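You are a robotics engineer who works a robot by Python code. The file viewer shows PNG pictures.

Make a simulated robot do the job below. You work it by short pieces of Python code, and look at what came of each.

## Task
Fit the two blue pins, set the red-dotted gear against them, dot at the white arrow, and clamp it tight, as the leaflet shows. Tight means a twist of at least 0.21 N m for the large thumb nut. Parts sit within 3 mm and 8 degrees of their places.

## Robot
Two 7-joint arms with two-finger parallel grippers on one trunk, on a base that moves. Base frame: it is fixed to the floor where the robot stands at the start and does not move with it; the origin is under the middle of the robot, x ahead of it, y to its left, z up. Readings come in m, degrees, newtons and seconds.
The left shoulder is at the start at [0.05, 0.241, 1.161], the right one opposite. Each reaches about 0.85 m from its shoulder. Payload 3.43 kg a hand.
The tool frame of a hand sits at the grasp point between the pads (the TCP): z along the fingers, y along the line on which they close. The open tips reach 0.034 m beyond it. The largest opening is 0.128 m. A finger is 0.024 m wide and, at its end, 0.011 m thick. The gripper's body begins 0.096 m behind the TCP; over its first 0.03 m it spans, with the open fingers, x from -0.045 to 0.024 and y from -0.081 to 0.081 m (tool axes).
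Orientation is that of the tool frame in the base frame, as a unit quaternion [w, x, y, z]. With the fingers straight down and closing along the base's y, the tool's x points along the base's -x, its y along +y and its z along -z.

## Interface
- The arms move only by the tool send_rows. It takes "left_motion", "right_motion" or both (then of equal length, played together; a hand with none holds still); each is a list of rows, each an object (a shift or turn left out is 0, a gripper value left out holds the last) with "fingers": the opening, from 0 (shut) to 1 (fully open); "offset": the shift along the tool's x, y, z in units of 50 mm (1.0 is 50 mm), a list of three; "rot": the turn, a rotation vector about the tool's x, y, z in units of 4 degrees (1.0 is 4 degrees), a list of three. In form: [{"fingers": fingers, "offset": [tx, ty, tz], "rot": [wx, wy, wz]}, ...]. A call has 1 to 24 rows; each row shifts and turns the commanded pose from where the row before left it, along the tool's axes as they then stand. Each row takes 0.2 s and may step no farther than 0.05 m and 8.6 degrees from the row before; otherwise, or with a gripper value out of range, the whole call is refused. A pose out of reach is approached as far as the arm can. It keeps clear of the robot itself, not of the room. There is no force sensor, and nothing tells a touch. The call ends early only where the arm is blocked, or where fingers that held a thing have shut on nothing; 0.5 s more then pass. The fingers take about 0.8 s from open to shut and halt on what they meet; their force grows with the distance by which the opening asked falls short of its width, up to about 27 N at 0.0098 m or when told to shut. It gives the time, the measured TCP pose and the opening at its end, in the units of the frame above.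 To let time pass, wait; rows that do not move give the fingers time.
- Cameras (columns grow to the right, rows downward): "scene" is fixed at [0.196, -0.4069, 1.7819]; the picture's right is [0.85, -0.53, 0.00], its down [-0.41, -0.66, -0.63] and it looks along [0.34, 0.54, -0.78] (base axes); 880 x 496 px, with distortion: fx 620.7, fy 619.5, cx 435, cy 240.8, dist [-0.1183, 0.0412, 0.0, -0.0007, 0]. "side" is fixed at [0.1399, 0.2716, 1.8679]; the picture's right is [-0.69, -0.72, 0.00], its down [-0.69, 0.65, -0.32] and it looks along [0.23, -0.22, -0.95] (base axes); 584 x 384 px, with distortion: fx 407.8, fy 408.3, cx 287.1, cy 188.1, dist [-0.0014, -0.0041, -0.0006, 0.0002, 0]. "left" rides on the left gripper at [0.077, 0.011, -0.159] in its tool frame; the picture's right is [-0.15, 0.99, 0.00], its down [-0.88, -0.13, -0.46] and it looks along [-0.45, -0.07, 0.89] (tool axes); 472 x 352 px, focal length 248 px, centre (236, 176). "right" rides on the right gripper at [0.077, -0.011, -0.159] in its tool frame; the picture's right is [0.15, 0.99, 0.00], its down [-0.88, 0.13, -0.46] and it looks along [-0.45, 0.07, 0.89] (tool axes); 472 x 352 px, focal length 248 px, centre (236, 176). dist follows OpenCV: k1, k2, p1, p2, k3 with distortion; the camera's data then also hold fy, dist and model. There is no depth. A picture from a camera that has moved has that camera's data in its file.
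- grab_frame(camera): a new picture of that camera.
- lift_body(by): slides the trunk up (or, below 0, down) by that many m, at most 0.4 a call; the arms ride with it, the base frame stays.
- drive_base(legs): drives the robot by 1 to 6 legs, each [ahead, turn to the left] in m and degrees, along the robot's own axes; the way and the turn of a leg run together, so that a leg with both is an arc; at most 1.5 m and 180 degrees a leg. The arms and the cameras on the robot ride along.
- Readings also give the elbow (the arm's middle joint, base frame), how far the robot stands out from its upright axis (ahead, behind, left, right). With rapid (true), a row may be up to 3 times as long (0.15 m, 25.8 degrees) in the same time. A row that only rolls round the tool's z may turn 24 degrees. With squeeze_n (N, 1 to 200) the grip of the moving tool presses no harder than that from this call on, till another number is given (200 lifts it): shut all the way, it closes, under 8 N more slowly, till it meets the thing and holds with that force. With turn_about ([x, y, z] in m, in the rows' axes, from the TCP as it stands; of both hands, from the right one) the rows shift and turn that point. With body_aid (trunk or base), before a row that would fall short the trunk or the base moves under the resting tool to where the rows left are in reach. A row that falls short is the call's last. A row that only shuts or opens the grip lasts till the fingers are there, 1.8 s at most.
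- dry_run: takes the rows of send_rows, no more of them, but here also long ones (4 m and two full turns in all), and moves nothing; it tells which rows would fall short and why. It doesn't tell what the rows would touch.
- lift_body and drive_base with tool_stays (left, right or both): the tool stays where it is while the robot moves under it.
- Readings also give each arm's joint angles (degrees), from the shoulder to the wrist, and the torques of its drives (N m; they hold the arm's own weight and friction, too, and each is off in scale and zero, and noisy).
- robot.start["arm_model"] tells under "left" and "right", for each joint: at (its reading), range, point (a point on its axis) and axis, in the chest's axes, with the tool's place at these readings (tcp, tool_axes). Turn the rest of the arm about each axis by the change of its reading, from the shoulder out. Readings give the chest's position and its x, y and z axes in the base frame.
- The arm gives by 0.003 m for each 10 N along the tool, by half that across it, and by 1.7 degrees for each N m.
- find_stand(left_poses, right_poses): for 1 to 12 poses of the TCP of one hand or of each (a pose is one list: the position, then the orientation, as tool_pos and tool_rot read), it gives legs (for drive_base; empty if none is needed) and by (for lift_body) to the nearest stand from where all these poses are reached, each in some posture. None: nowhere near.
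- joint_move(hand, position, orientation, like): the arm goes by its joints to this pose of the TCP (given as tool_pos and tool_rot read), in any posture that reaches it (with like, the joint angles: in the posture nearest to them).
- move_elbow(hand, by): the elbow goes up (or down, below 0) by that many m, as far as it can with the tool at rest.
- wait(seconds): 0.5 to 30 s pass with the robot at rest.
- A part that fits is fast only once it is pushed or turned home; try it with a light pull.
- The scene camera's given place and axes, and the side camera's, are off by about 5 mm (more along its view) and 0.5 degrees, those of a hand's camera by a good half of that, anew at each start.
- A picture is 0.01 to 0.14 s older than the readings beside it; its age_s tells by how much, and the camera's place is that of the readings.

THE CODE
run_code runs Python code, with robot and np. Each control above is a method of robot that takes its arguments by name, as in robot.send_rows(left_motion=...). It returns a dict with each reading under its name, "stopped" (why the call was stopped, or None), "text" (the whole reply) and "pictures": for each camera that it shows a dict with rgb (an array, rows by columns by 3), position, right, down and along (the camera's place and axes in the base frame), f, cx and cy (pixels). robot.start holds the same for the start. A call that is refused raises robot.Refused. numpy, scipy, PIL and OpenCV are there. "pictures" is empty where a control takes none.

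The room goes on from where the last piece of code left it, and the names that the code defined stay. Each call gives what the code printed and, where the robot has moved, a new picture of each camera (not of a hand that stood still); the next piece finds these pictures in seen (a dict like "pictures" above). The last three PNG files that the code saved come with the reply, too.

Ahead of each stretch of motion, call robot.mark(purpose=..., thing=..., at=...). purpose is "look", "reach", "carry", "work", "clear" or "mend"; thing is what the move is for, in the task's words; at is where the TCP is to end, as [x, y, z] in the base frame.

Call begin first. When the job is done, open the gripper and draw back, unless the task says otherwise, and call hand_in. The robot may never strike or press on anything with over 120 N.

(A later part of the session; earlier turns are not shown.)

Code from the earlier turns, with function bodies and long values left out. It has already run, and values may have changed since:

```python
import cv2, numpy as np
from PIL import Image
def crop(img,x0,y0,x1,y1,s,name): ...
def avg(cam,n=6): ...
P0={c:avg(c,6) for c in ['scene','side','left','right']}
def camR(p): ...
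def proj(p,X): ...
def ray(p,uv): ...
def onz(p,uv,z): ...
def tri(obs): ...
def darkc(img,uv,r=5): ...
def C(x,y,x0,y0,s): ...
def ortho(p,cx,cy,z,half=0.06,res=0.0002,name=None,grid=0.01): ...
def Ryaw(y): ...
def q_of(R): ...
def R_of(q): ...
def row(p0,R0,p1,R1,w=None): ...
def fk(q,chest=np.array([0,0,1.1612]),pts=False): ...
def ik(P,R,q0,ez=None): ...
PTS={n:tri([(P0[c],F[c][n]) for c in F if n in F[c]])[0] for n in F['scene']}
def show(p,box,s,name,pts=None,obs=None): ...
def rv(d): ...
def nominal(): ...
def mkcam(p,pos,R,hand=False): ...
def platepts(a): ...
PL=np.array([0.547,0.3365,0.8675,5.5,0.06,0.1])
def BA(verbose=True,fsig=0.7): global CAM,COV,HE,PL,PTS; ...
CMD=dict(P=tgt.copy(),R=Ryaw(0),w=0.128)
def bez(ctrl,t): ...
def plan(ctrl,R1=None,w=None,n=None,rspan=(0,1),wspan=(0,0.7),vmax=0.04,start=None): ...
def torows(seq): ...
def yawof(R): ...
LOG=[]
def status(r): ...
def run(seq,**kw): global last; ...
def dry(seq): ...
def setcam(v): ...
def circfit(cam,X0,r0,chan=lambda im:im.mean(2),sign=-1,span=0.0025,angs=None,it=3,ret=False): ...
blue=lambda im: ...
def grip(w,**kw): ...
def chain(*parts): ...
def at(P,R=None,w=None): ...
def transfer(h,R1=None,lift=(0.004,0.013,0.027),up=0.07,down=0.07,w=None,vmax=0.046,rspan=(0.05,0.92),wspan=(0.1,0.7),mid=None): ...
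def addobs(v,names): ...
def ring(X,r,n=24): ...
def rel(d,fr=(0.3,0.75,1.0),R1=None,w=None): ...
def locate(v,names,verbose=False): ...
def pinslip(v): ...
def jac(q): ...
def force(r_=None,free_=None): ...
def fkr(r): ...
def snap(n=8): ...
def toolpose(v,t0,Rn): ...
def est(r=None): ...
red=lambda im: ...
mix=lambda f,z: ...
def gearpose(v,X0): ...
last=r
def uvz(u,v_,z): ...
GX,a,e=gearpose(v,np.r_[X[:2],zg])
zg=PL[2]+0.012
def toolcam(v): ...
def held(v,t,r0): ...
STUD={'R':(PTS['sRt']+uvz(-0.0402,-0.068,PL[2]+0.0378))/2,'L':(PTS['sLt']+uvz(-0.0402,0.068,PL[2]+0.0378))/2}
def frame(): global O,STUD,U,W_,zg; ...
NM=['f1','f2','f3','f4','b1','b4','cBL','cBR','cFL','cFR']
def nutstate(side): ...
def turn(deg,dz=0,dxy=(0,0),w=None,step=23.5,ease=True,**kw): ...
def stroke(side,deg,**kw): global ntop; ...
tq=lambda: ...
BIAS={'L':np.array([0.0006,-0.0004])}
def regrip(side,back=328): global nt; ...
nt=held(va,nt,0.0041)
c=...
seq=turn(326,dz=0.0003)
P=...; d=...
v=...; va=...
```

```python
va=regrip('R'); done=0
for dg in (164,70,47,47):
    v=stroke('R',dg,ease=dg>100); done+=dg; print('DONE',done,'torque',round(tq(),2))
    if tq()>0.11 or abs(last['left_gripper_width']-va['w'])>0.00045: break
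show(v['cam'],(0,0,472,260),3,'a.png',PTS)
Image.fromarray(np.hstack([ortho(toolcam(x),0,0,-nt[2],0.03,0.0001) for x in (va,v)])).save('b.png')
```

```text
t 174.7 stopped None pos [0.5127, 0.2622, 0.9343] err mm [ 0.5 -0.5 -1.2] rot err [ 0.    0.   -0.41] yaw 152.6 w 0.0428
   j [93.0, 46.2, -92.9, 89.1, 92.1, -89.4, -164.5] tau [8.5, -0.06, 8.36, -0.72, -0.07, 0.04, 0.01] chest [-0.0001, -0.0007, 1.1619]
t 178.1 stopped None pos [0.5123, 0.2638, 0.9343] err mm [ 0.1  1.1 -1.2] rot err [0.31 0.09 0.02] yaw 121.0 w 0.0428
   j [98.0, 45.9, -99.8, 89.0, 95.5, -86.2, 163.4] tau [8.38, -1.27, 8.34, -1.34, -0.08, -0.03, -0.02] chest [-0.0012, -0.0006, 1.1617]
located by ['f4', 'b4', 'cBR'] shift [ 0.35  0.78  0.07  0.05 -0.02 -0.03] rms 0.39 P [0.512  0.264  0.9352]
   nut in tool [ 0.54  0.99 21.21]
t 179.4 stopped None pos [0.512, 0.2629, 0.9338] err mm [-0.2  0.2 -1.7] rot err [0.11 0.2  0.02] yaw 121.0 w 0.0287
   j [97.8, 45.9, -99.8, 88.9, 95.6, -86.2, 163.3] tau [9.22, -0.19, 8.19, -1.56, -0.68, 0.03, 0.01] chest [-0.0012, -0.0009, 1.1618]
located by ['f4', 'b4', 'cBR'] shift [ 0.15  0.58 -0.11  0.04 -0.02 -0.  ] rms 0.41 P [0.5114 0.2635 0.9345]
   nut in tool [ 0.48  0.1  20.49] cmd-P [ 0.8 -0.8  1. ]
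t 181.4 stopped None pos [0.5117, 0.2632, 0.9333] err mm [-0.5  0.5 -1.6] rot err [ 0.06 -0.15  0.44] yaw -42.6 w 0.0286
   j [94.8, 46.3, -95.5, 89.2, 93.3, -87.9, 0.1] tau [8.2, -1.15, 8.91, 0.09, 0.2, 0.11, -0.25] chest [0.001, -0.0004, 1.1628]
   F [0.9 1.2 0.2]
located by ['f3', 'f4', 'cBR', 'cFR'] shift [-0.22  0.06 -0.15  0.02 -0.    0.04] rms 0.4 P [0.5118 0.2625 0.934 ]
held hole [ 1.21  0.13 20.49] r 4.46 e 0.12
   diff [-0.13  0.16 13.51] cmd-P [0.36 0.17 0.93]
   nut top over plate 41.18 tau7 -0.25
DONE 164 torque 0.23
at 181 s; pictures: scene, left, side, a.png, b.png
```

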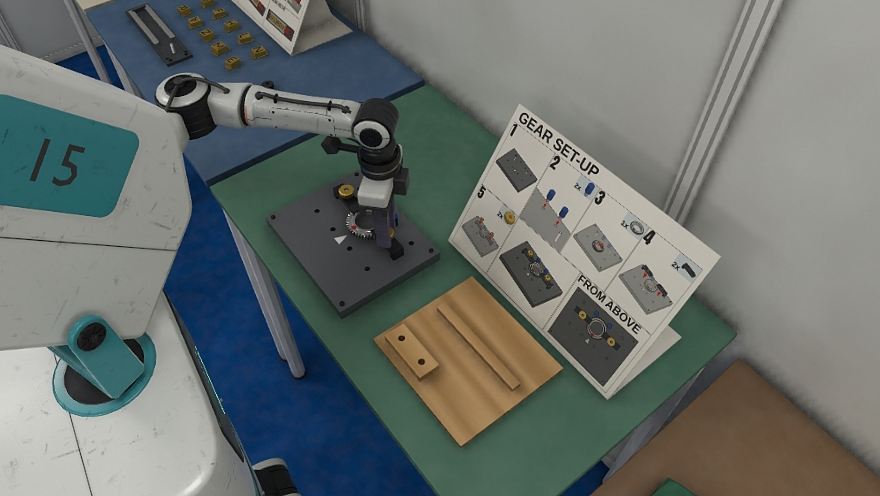

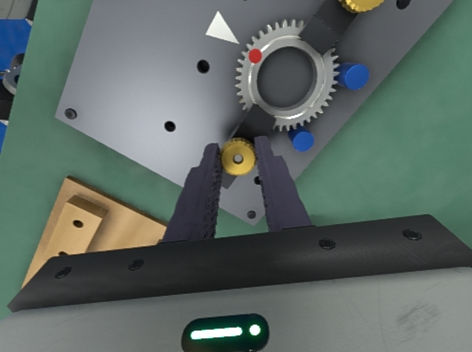

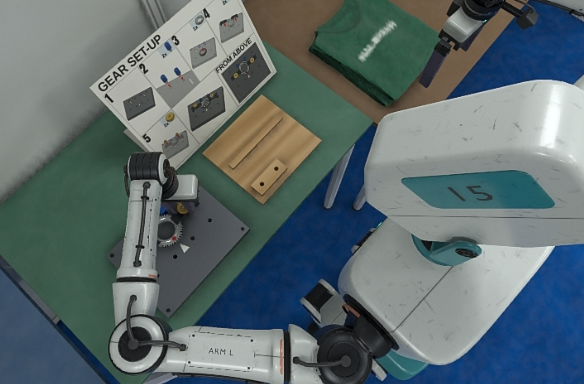

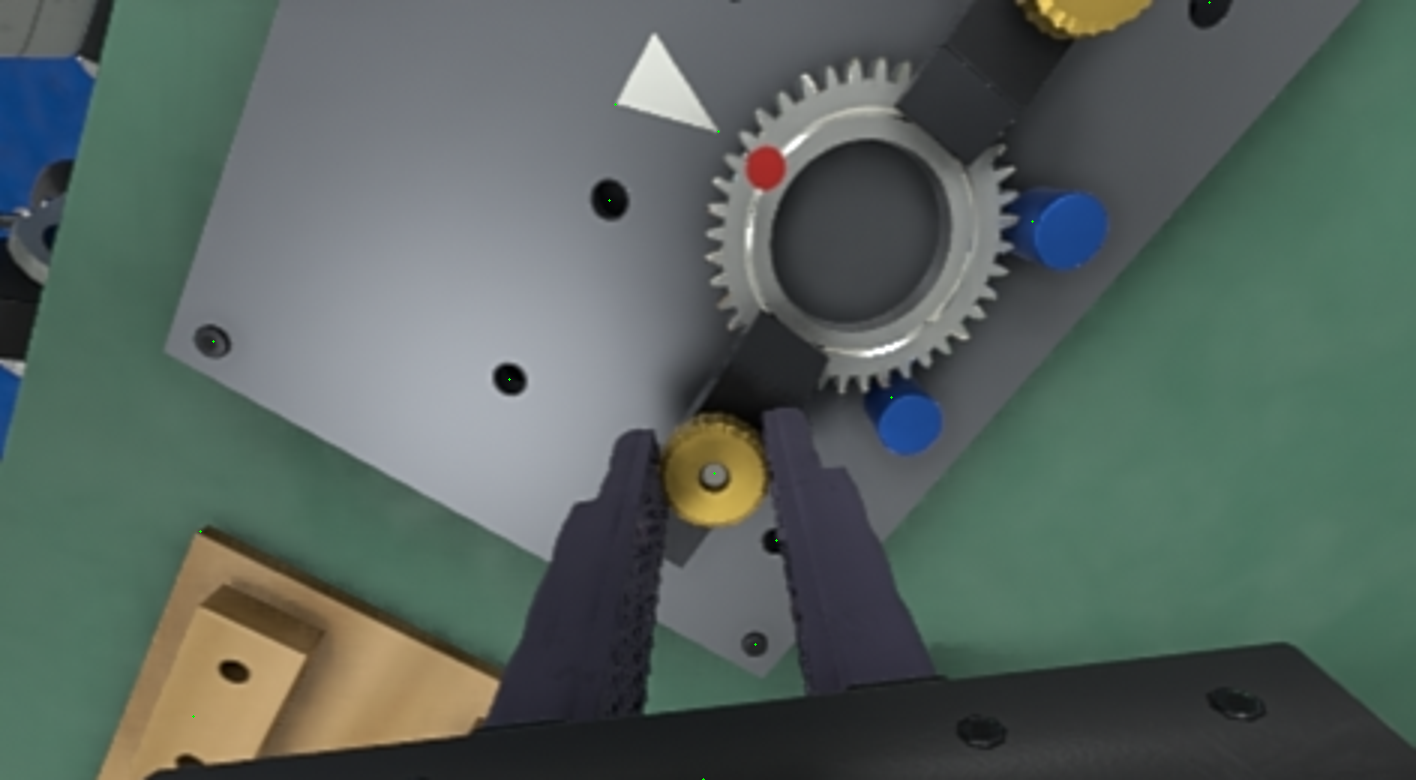

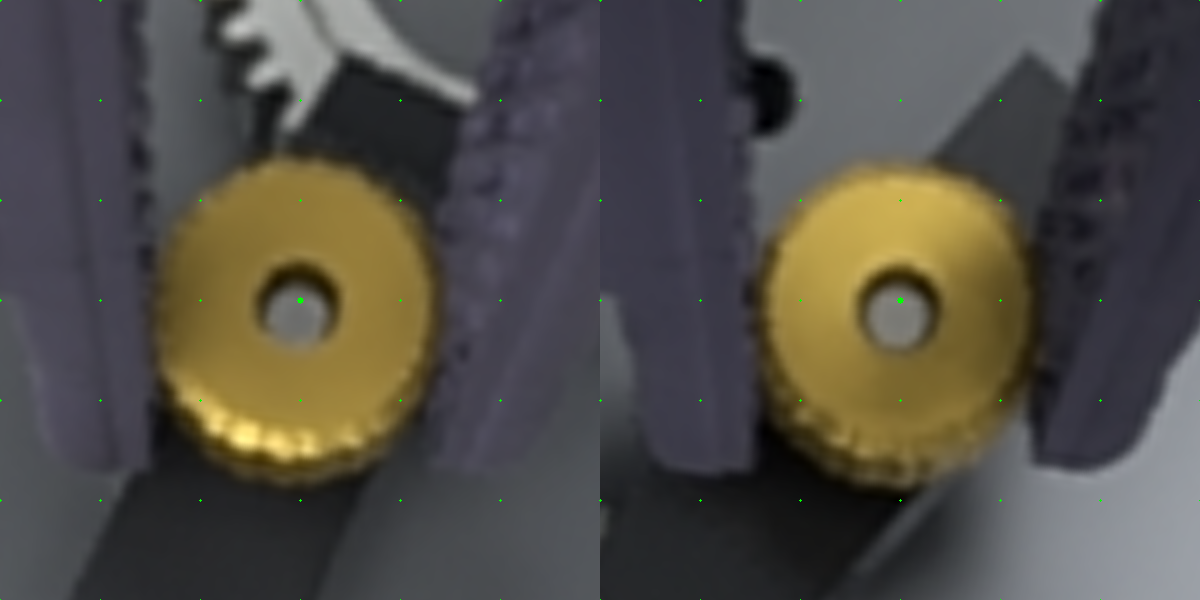

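```python
res=[]
for dg in (4,4,6,7,7,5,4):
    run(turn(dg,ease=False)); v=snap(4); setcam(v); res.append((round(float(tq()),2),last['left_gripper_width'],round(float((yawof(v['R'])-yawof(CMD['R']))),2)))
    if tq()>0.33: break
print(res)
show(v['cam'],(0,0,472,260),3,'a.png',PTS);
```

```text
t 181.8 stopped None pos [0.5115, 0.2634, 0.9333] err mm [-0.7  0.7 -1.6] rot err [-0.05 -0.11  0.59] yaw -46.4 w 0.0286
   j [94.6, 46.5, -95.3, 89.4, 93.2, -87.9, -3.8] tau [8.3, -0.54, 8.34, -0.27, 0.05, -0.33, -0.3] chest [0.0011, -0.0007, 1.1627]
t 182.4 stopped None pos [0.5116, 0.2628, 0.934] err mm [-0.6  0.1 -0.9] rot err [-0.15 -0.31  0.33] yaw -50.7 w 0.0286
   j [94.5, 46.7, -95.0, 89.7, 93.0, -87.9, -7.9] tau [7.76, -0.82, 7.93, 0.05, 0.36, -0.29, -0.27] chest [0.0012, -0.0004, 1.1628]
t 183.0 stopped None pos [0.5121, 0.2648, 0.9341] err mm [-0.1  2.1 -0.8] rot err [ 0.1  -0.05  0.44] yaw -56.6 w 0.0288
   j [96.5, 46.4, -97.4, 89.5, 94.3, -87.4, -13.7] tau [7.93, -2.07, 8.56, 0.01, 0.45, 0.17, -0.24] chest [-0.0006, 0.0, 1.1589]
t 183.5 stopped None pos [0.5113, 0.2627, 0.935] err mm [-0.9 -0.   0.1] rot err [ 0.23 -0.28  0.24] yaw -63.8 w 0.0291
   j [96.2, 46.4, -96.9, 89.5, 94.0, -87.5, -21.0] tau [7.34, -2.37, 7.93, -0.38, 0.42, 0.03, -0.13] chest [-0.0008, -0.0003, 1.159]
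t 184.1 stopped None pos [0.5115, 0.2627, 0.9349] err mm [-0.7 -0.   0. ] rot err [-0.16 -0.03 -0.2 ] yaw -71.2 w 0.0286
   j [95.8, 46.4, -96.4, 89.3, 94.0, -87.8, -28.6] tau [8.25, -1.37, 8.31, -0.62, 0.05, -0.08, -0.08] chest [-0.0009, -0.0003, 1.1589]
t 184.5 stopped None pos [0.5115, 0.2627, 0.9349] err mm [-0.7 -0.   0. ] rot err [-0.07 -0.09  0.38] yaw -75.6 w 0.0282
   j [95.5, 46.4, -96.1, 89.2, 93.8, -87.9, -33.0] tau [8.11, -0.9, 8.8, -0.62, -0.11, -0.04, -0.21] chest [-0.0008, -0.0003, 1.159]
t 185.0 stopped None pos [0.5114, 0.2632, 0.9349] err mm [-0.8  0.5  0. ] rot err [-0.07 -0.09  0.71] yaw -79.3 w 0.0282
   j [95.4, 46.6, -95.8, 89.4, 93.7, -88.0, -36.7] tau [8.03, -0.53, 8.21, -0.15, 0.05, -0.29, -0.3] chest [-0.0006, -0.0003, 1.159]
[(0.28, 0.0286, 0.56), (0.25, 0.0286, 0.29), (0.22, 0.0288, 0.5), (0.11, 0.0291, 0.22), (0.06, 0.0286, -0.22), (0.19, 0.0282, 0.42), (0.28, 0.0282, 0.73)]
at 185 s; pictures: scene, left, side, a.png
```

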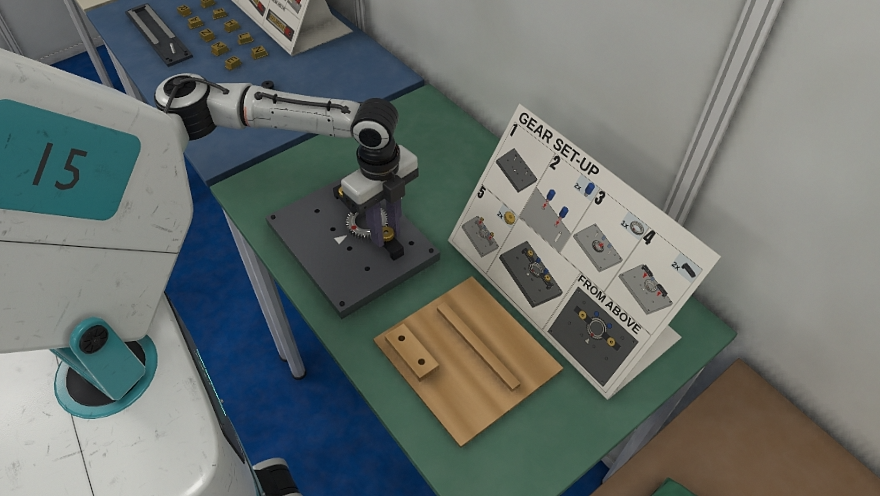

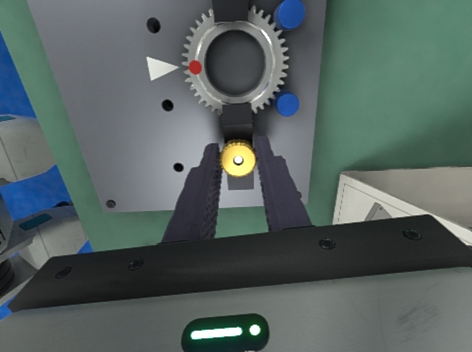

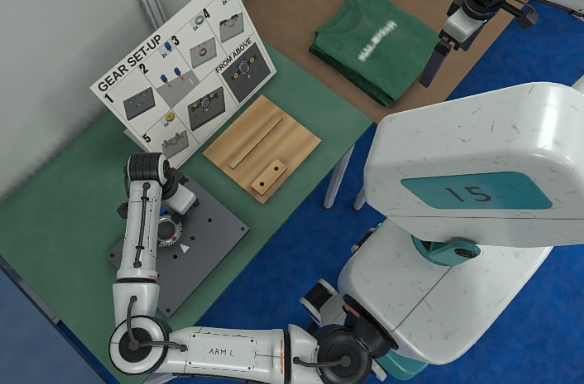

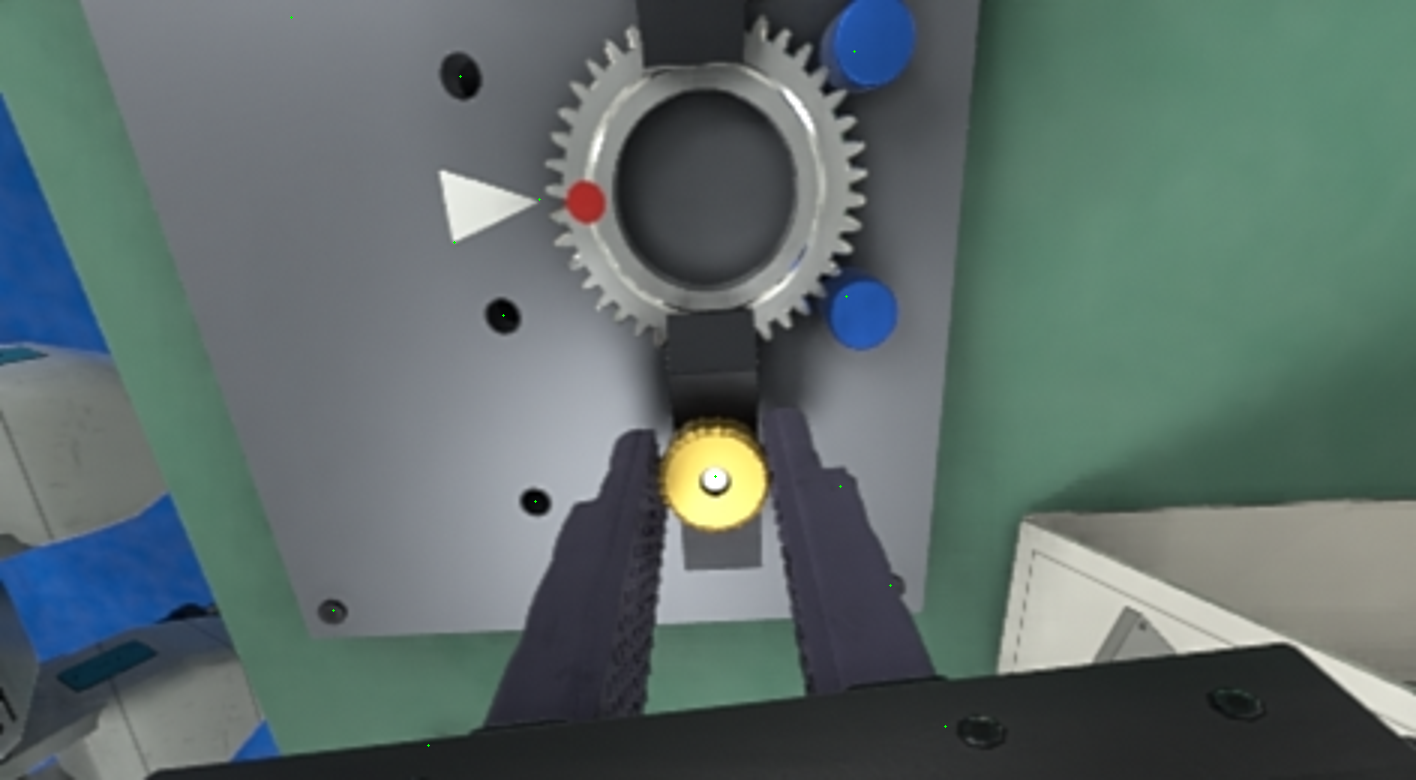

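```python
P=CMD['P'].copy(); end=np.array([0.455,0.27,1.07])
robot.mark(purpose='clear',thing='second thumb nut',at=end.tolist())
grip(0.046)
assert last['left_gripper_width']>0.038
seq=plan([P+[0,0,0.10],end],w=0.128,wspan=(0.15,0.8),vmax=0.036)
if dry(seq): run(seq)
v=snap(12); locate(v,NM); X,a,e=gearpose(v,np.r_[GX[:2],zg])
for n in ('b2','b3'):
    Xp,r_,e_=circfit(v['cam'],PTS[n]+[0,0,.024],0.0088,lambda im:im[...,2]-im[...,0]); print(n,np.round((Xp-PTS[n])*1e3,1),round(r_,4),'centre distance',round(np.linalg.norm((Xp-X)[:2]),4))
sc_=dict(CAM['scene'],rgb=avg('scene',4)['rgb'])
model=ring(uvz(-0.04,0,zg),.041,60)+ring(PTS['b2']+[0,0,.024],.0085)+ring(PTS['b3']+[0,0,.024],.0085)
for s in (1,-1):
    model+=ring(uvz(-0.04,s*0.068,PL[2]+0.041),.014)
    model+=[uvz(-0.04+du,s*(0.068+t),PL[2]+0.024) for du in (-.012,.012) for t in np.linspace(-0.025,0.035,16)]
show(v['cam'],(150,10,400,200),6,'a.png',model); show(sc_,(300,160,440,280),9,'b.png',model)
df=np.abs(sc_['rgb'].astype(int)-P0['scene']['rgb']).max(2); Image.fromarray(np.clip(df*4,0,255).astype(np.uint8)).save('c.png')
```

```text
t 185.8 stopped None pos [0.5111, 0.2631, 0.9348] err mm [-1.1  0.4 -0.1] rot err [-0.15 -0.18 -0.02] yaw -80.0 w 0.0451
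   j [95.3, 46.5, -95.8, 89.4, 93.7, -88.0, -37.5] tau [8.54, -0.42, 8.43, -0.89, -0.07, 0.02, -0.05] chest [-0.0008, -0.0003, 1.159]
6 rows: every row is in reach
t 187.5 stopped None pos [0.4534, 0.2681, 1.0691] err mm [-1.6 -1.9 -0.9] rot err [ 0.09 -0.07 -0.18] yaw -80.2 w 0.1282
   j [109.5, 51.8, -89.5, 98.4, 104.4, -103.8, -31.8] tau [7.49, -2.11, 7.86, -1.58, -0.05, -0.07, -0.07] chest [0.0003, -0.0005, 1.1603]
located by ['f2', 'f3', 'f4', 'b4', 'cFR'] shift [-0.58  0.49  0.25  0.09  0.09  0.01] rms 0.7 P [0.4523 0.2684 1.0702]
gear [0.5061 0.3306 0.8843] r 0.0236 e 0.1 dot 185.3 plate uv [-0.0392 -0.0004] dot rel -0.0
b2 [-0.3 -0.4 24. ] 0.0089 centre distance 0.0492
b3 [-0.3 -0.3 24. ] 0.0088 centre distance 0.0491
at 187 s; pictures: scene, left, side, a.png, b.png, c.png
```

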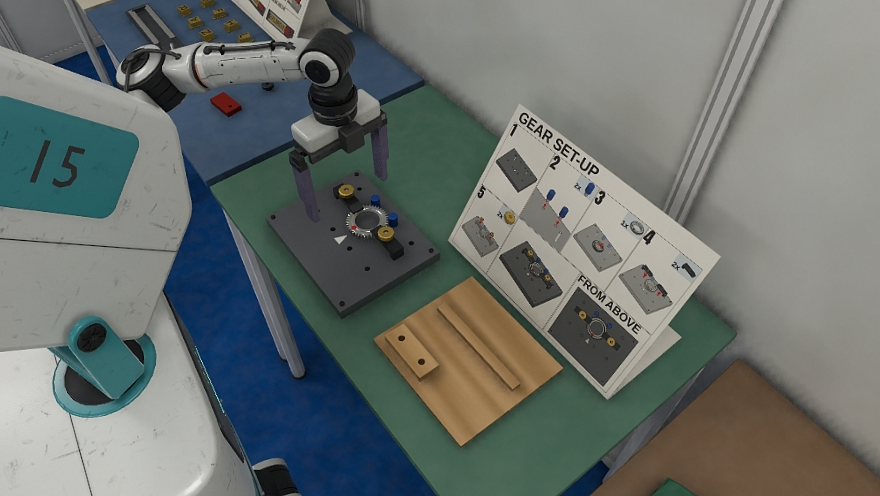

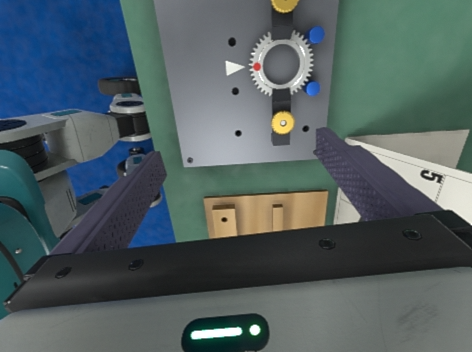

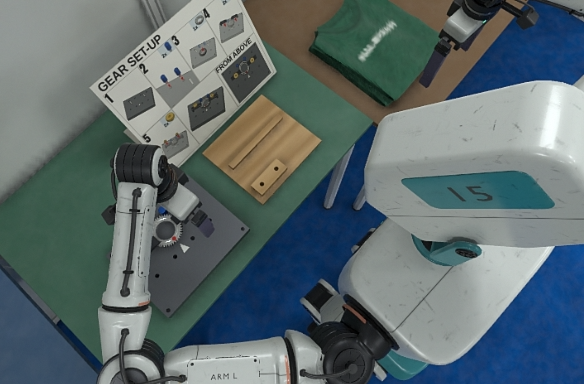

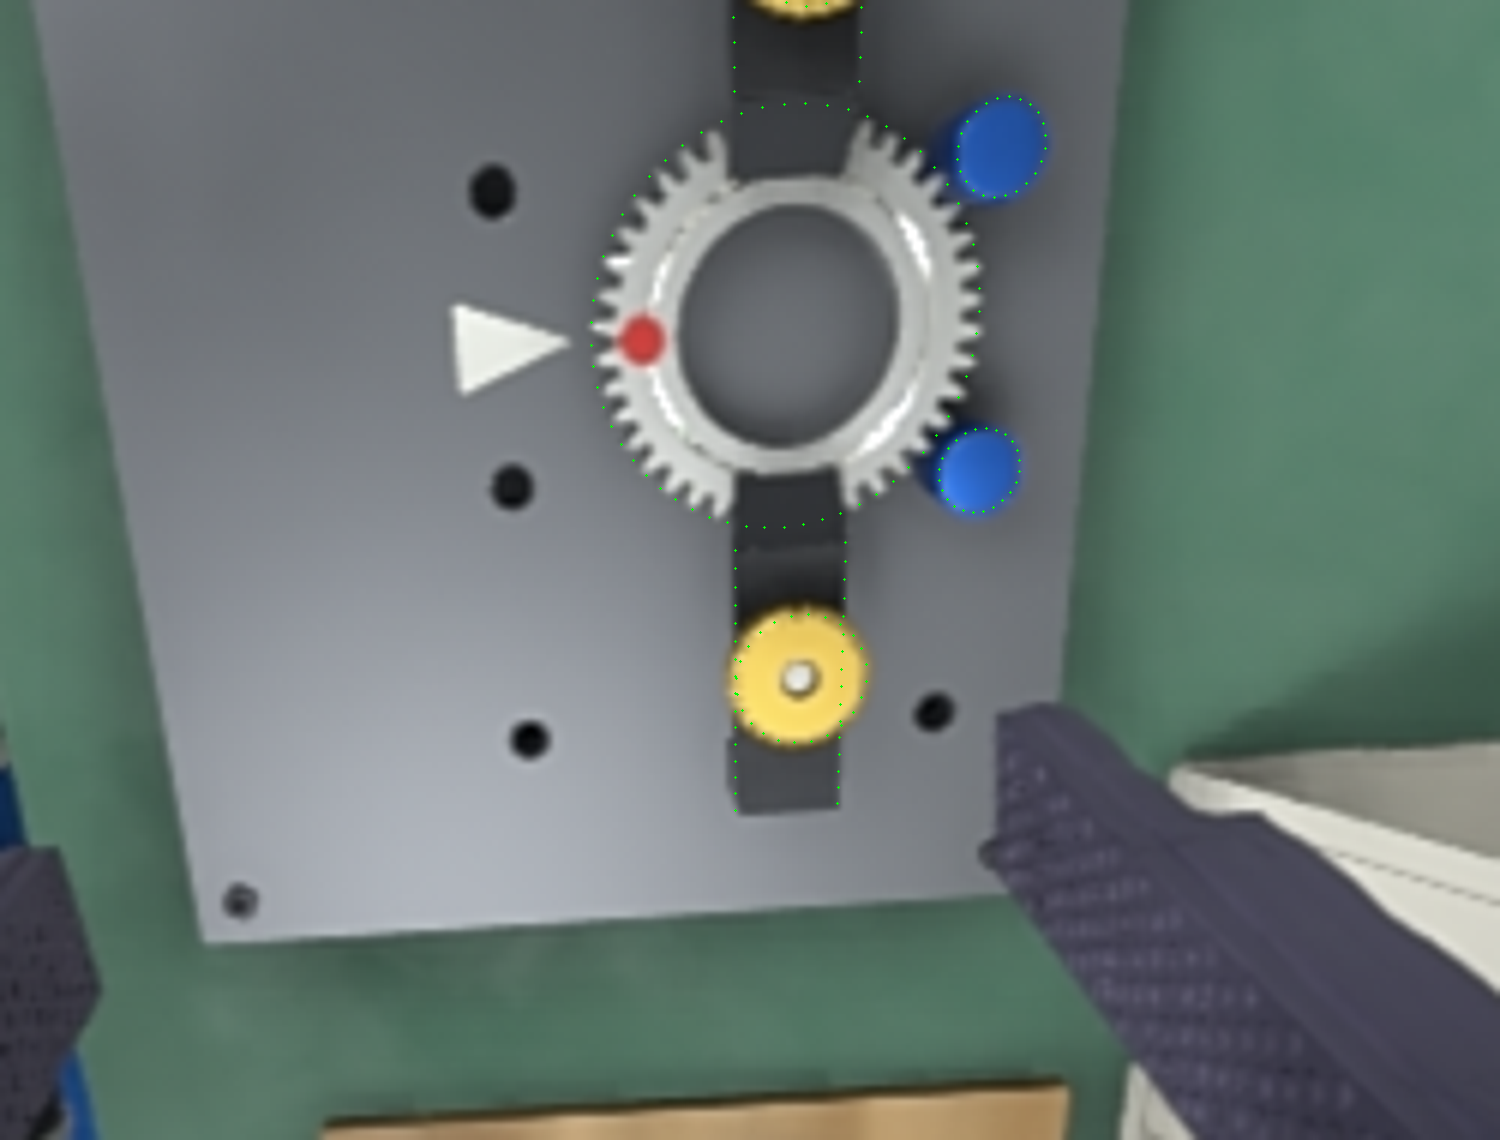

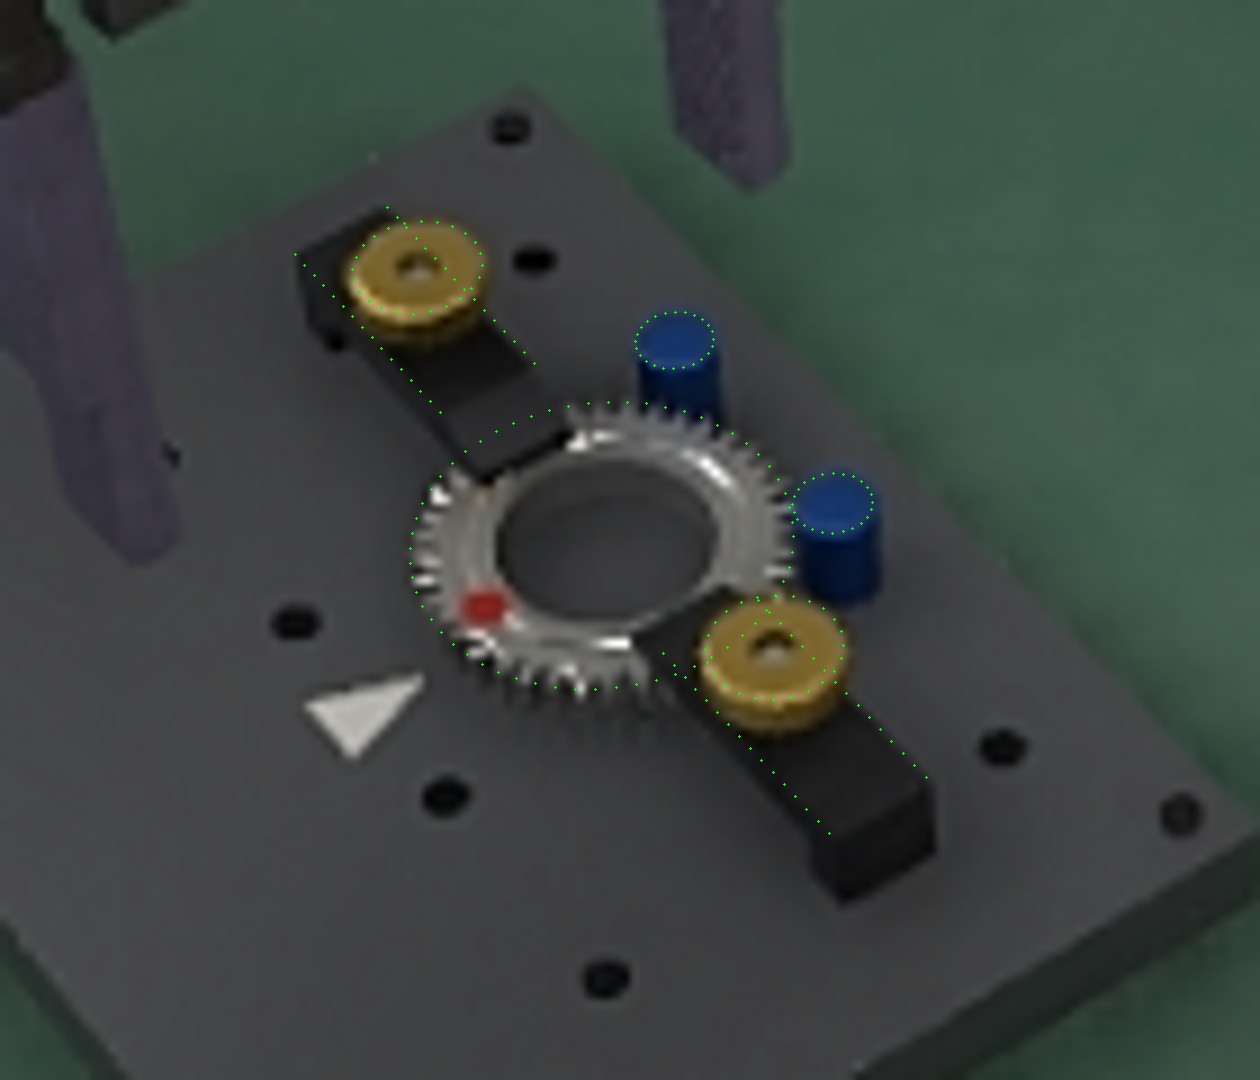

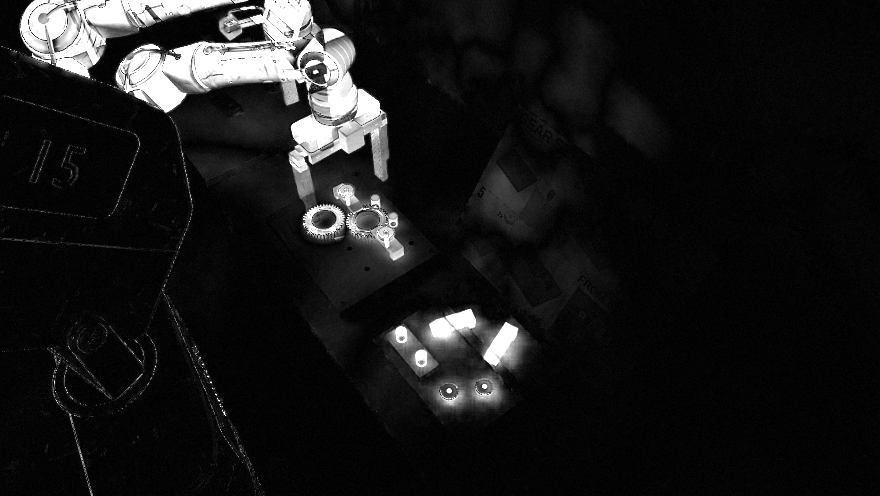

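Request:
hand_in()

```text
Handed in.
```

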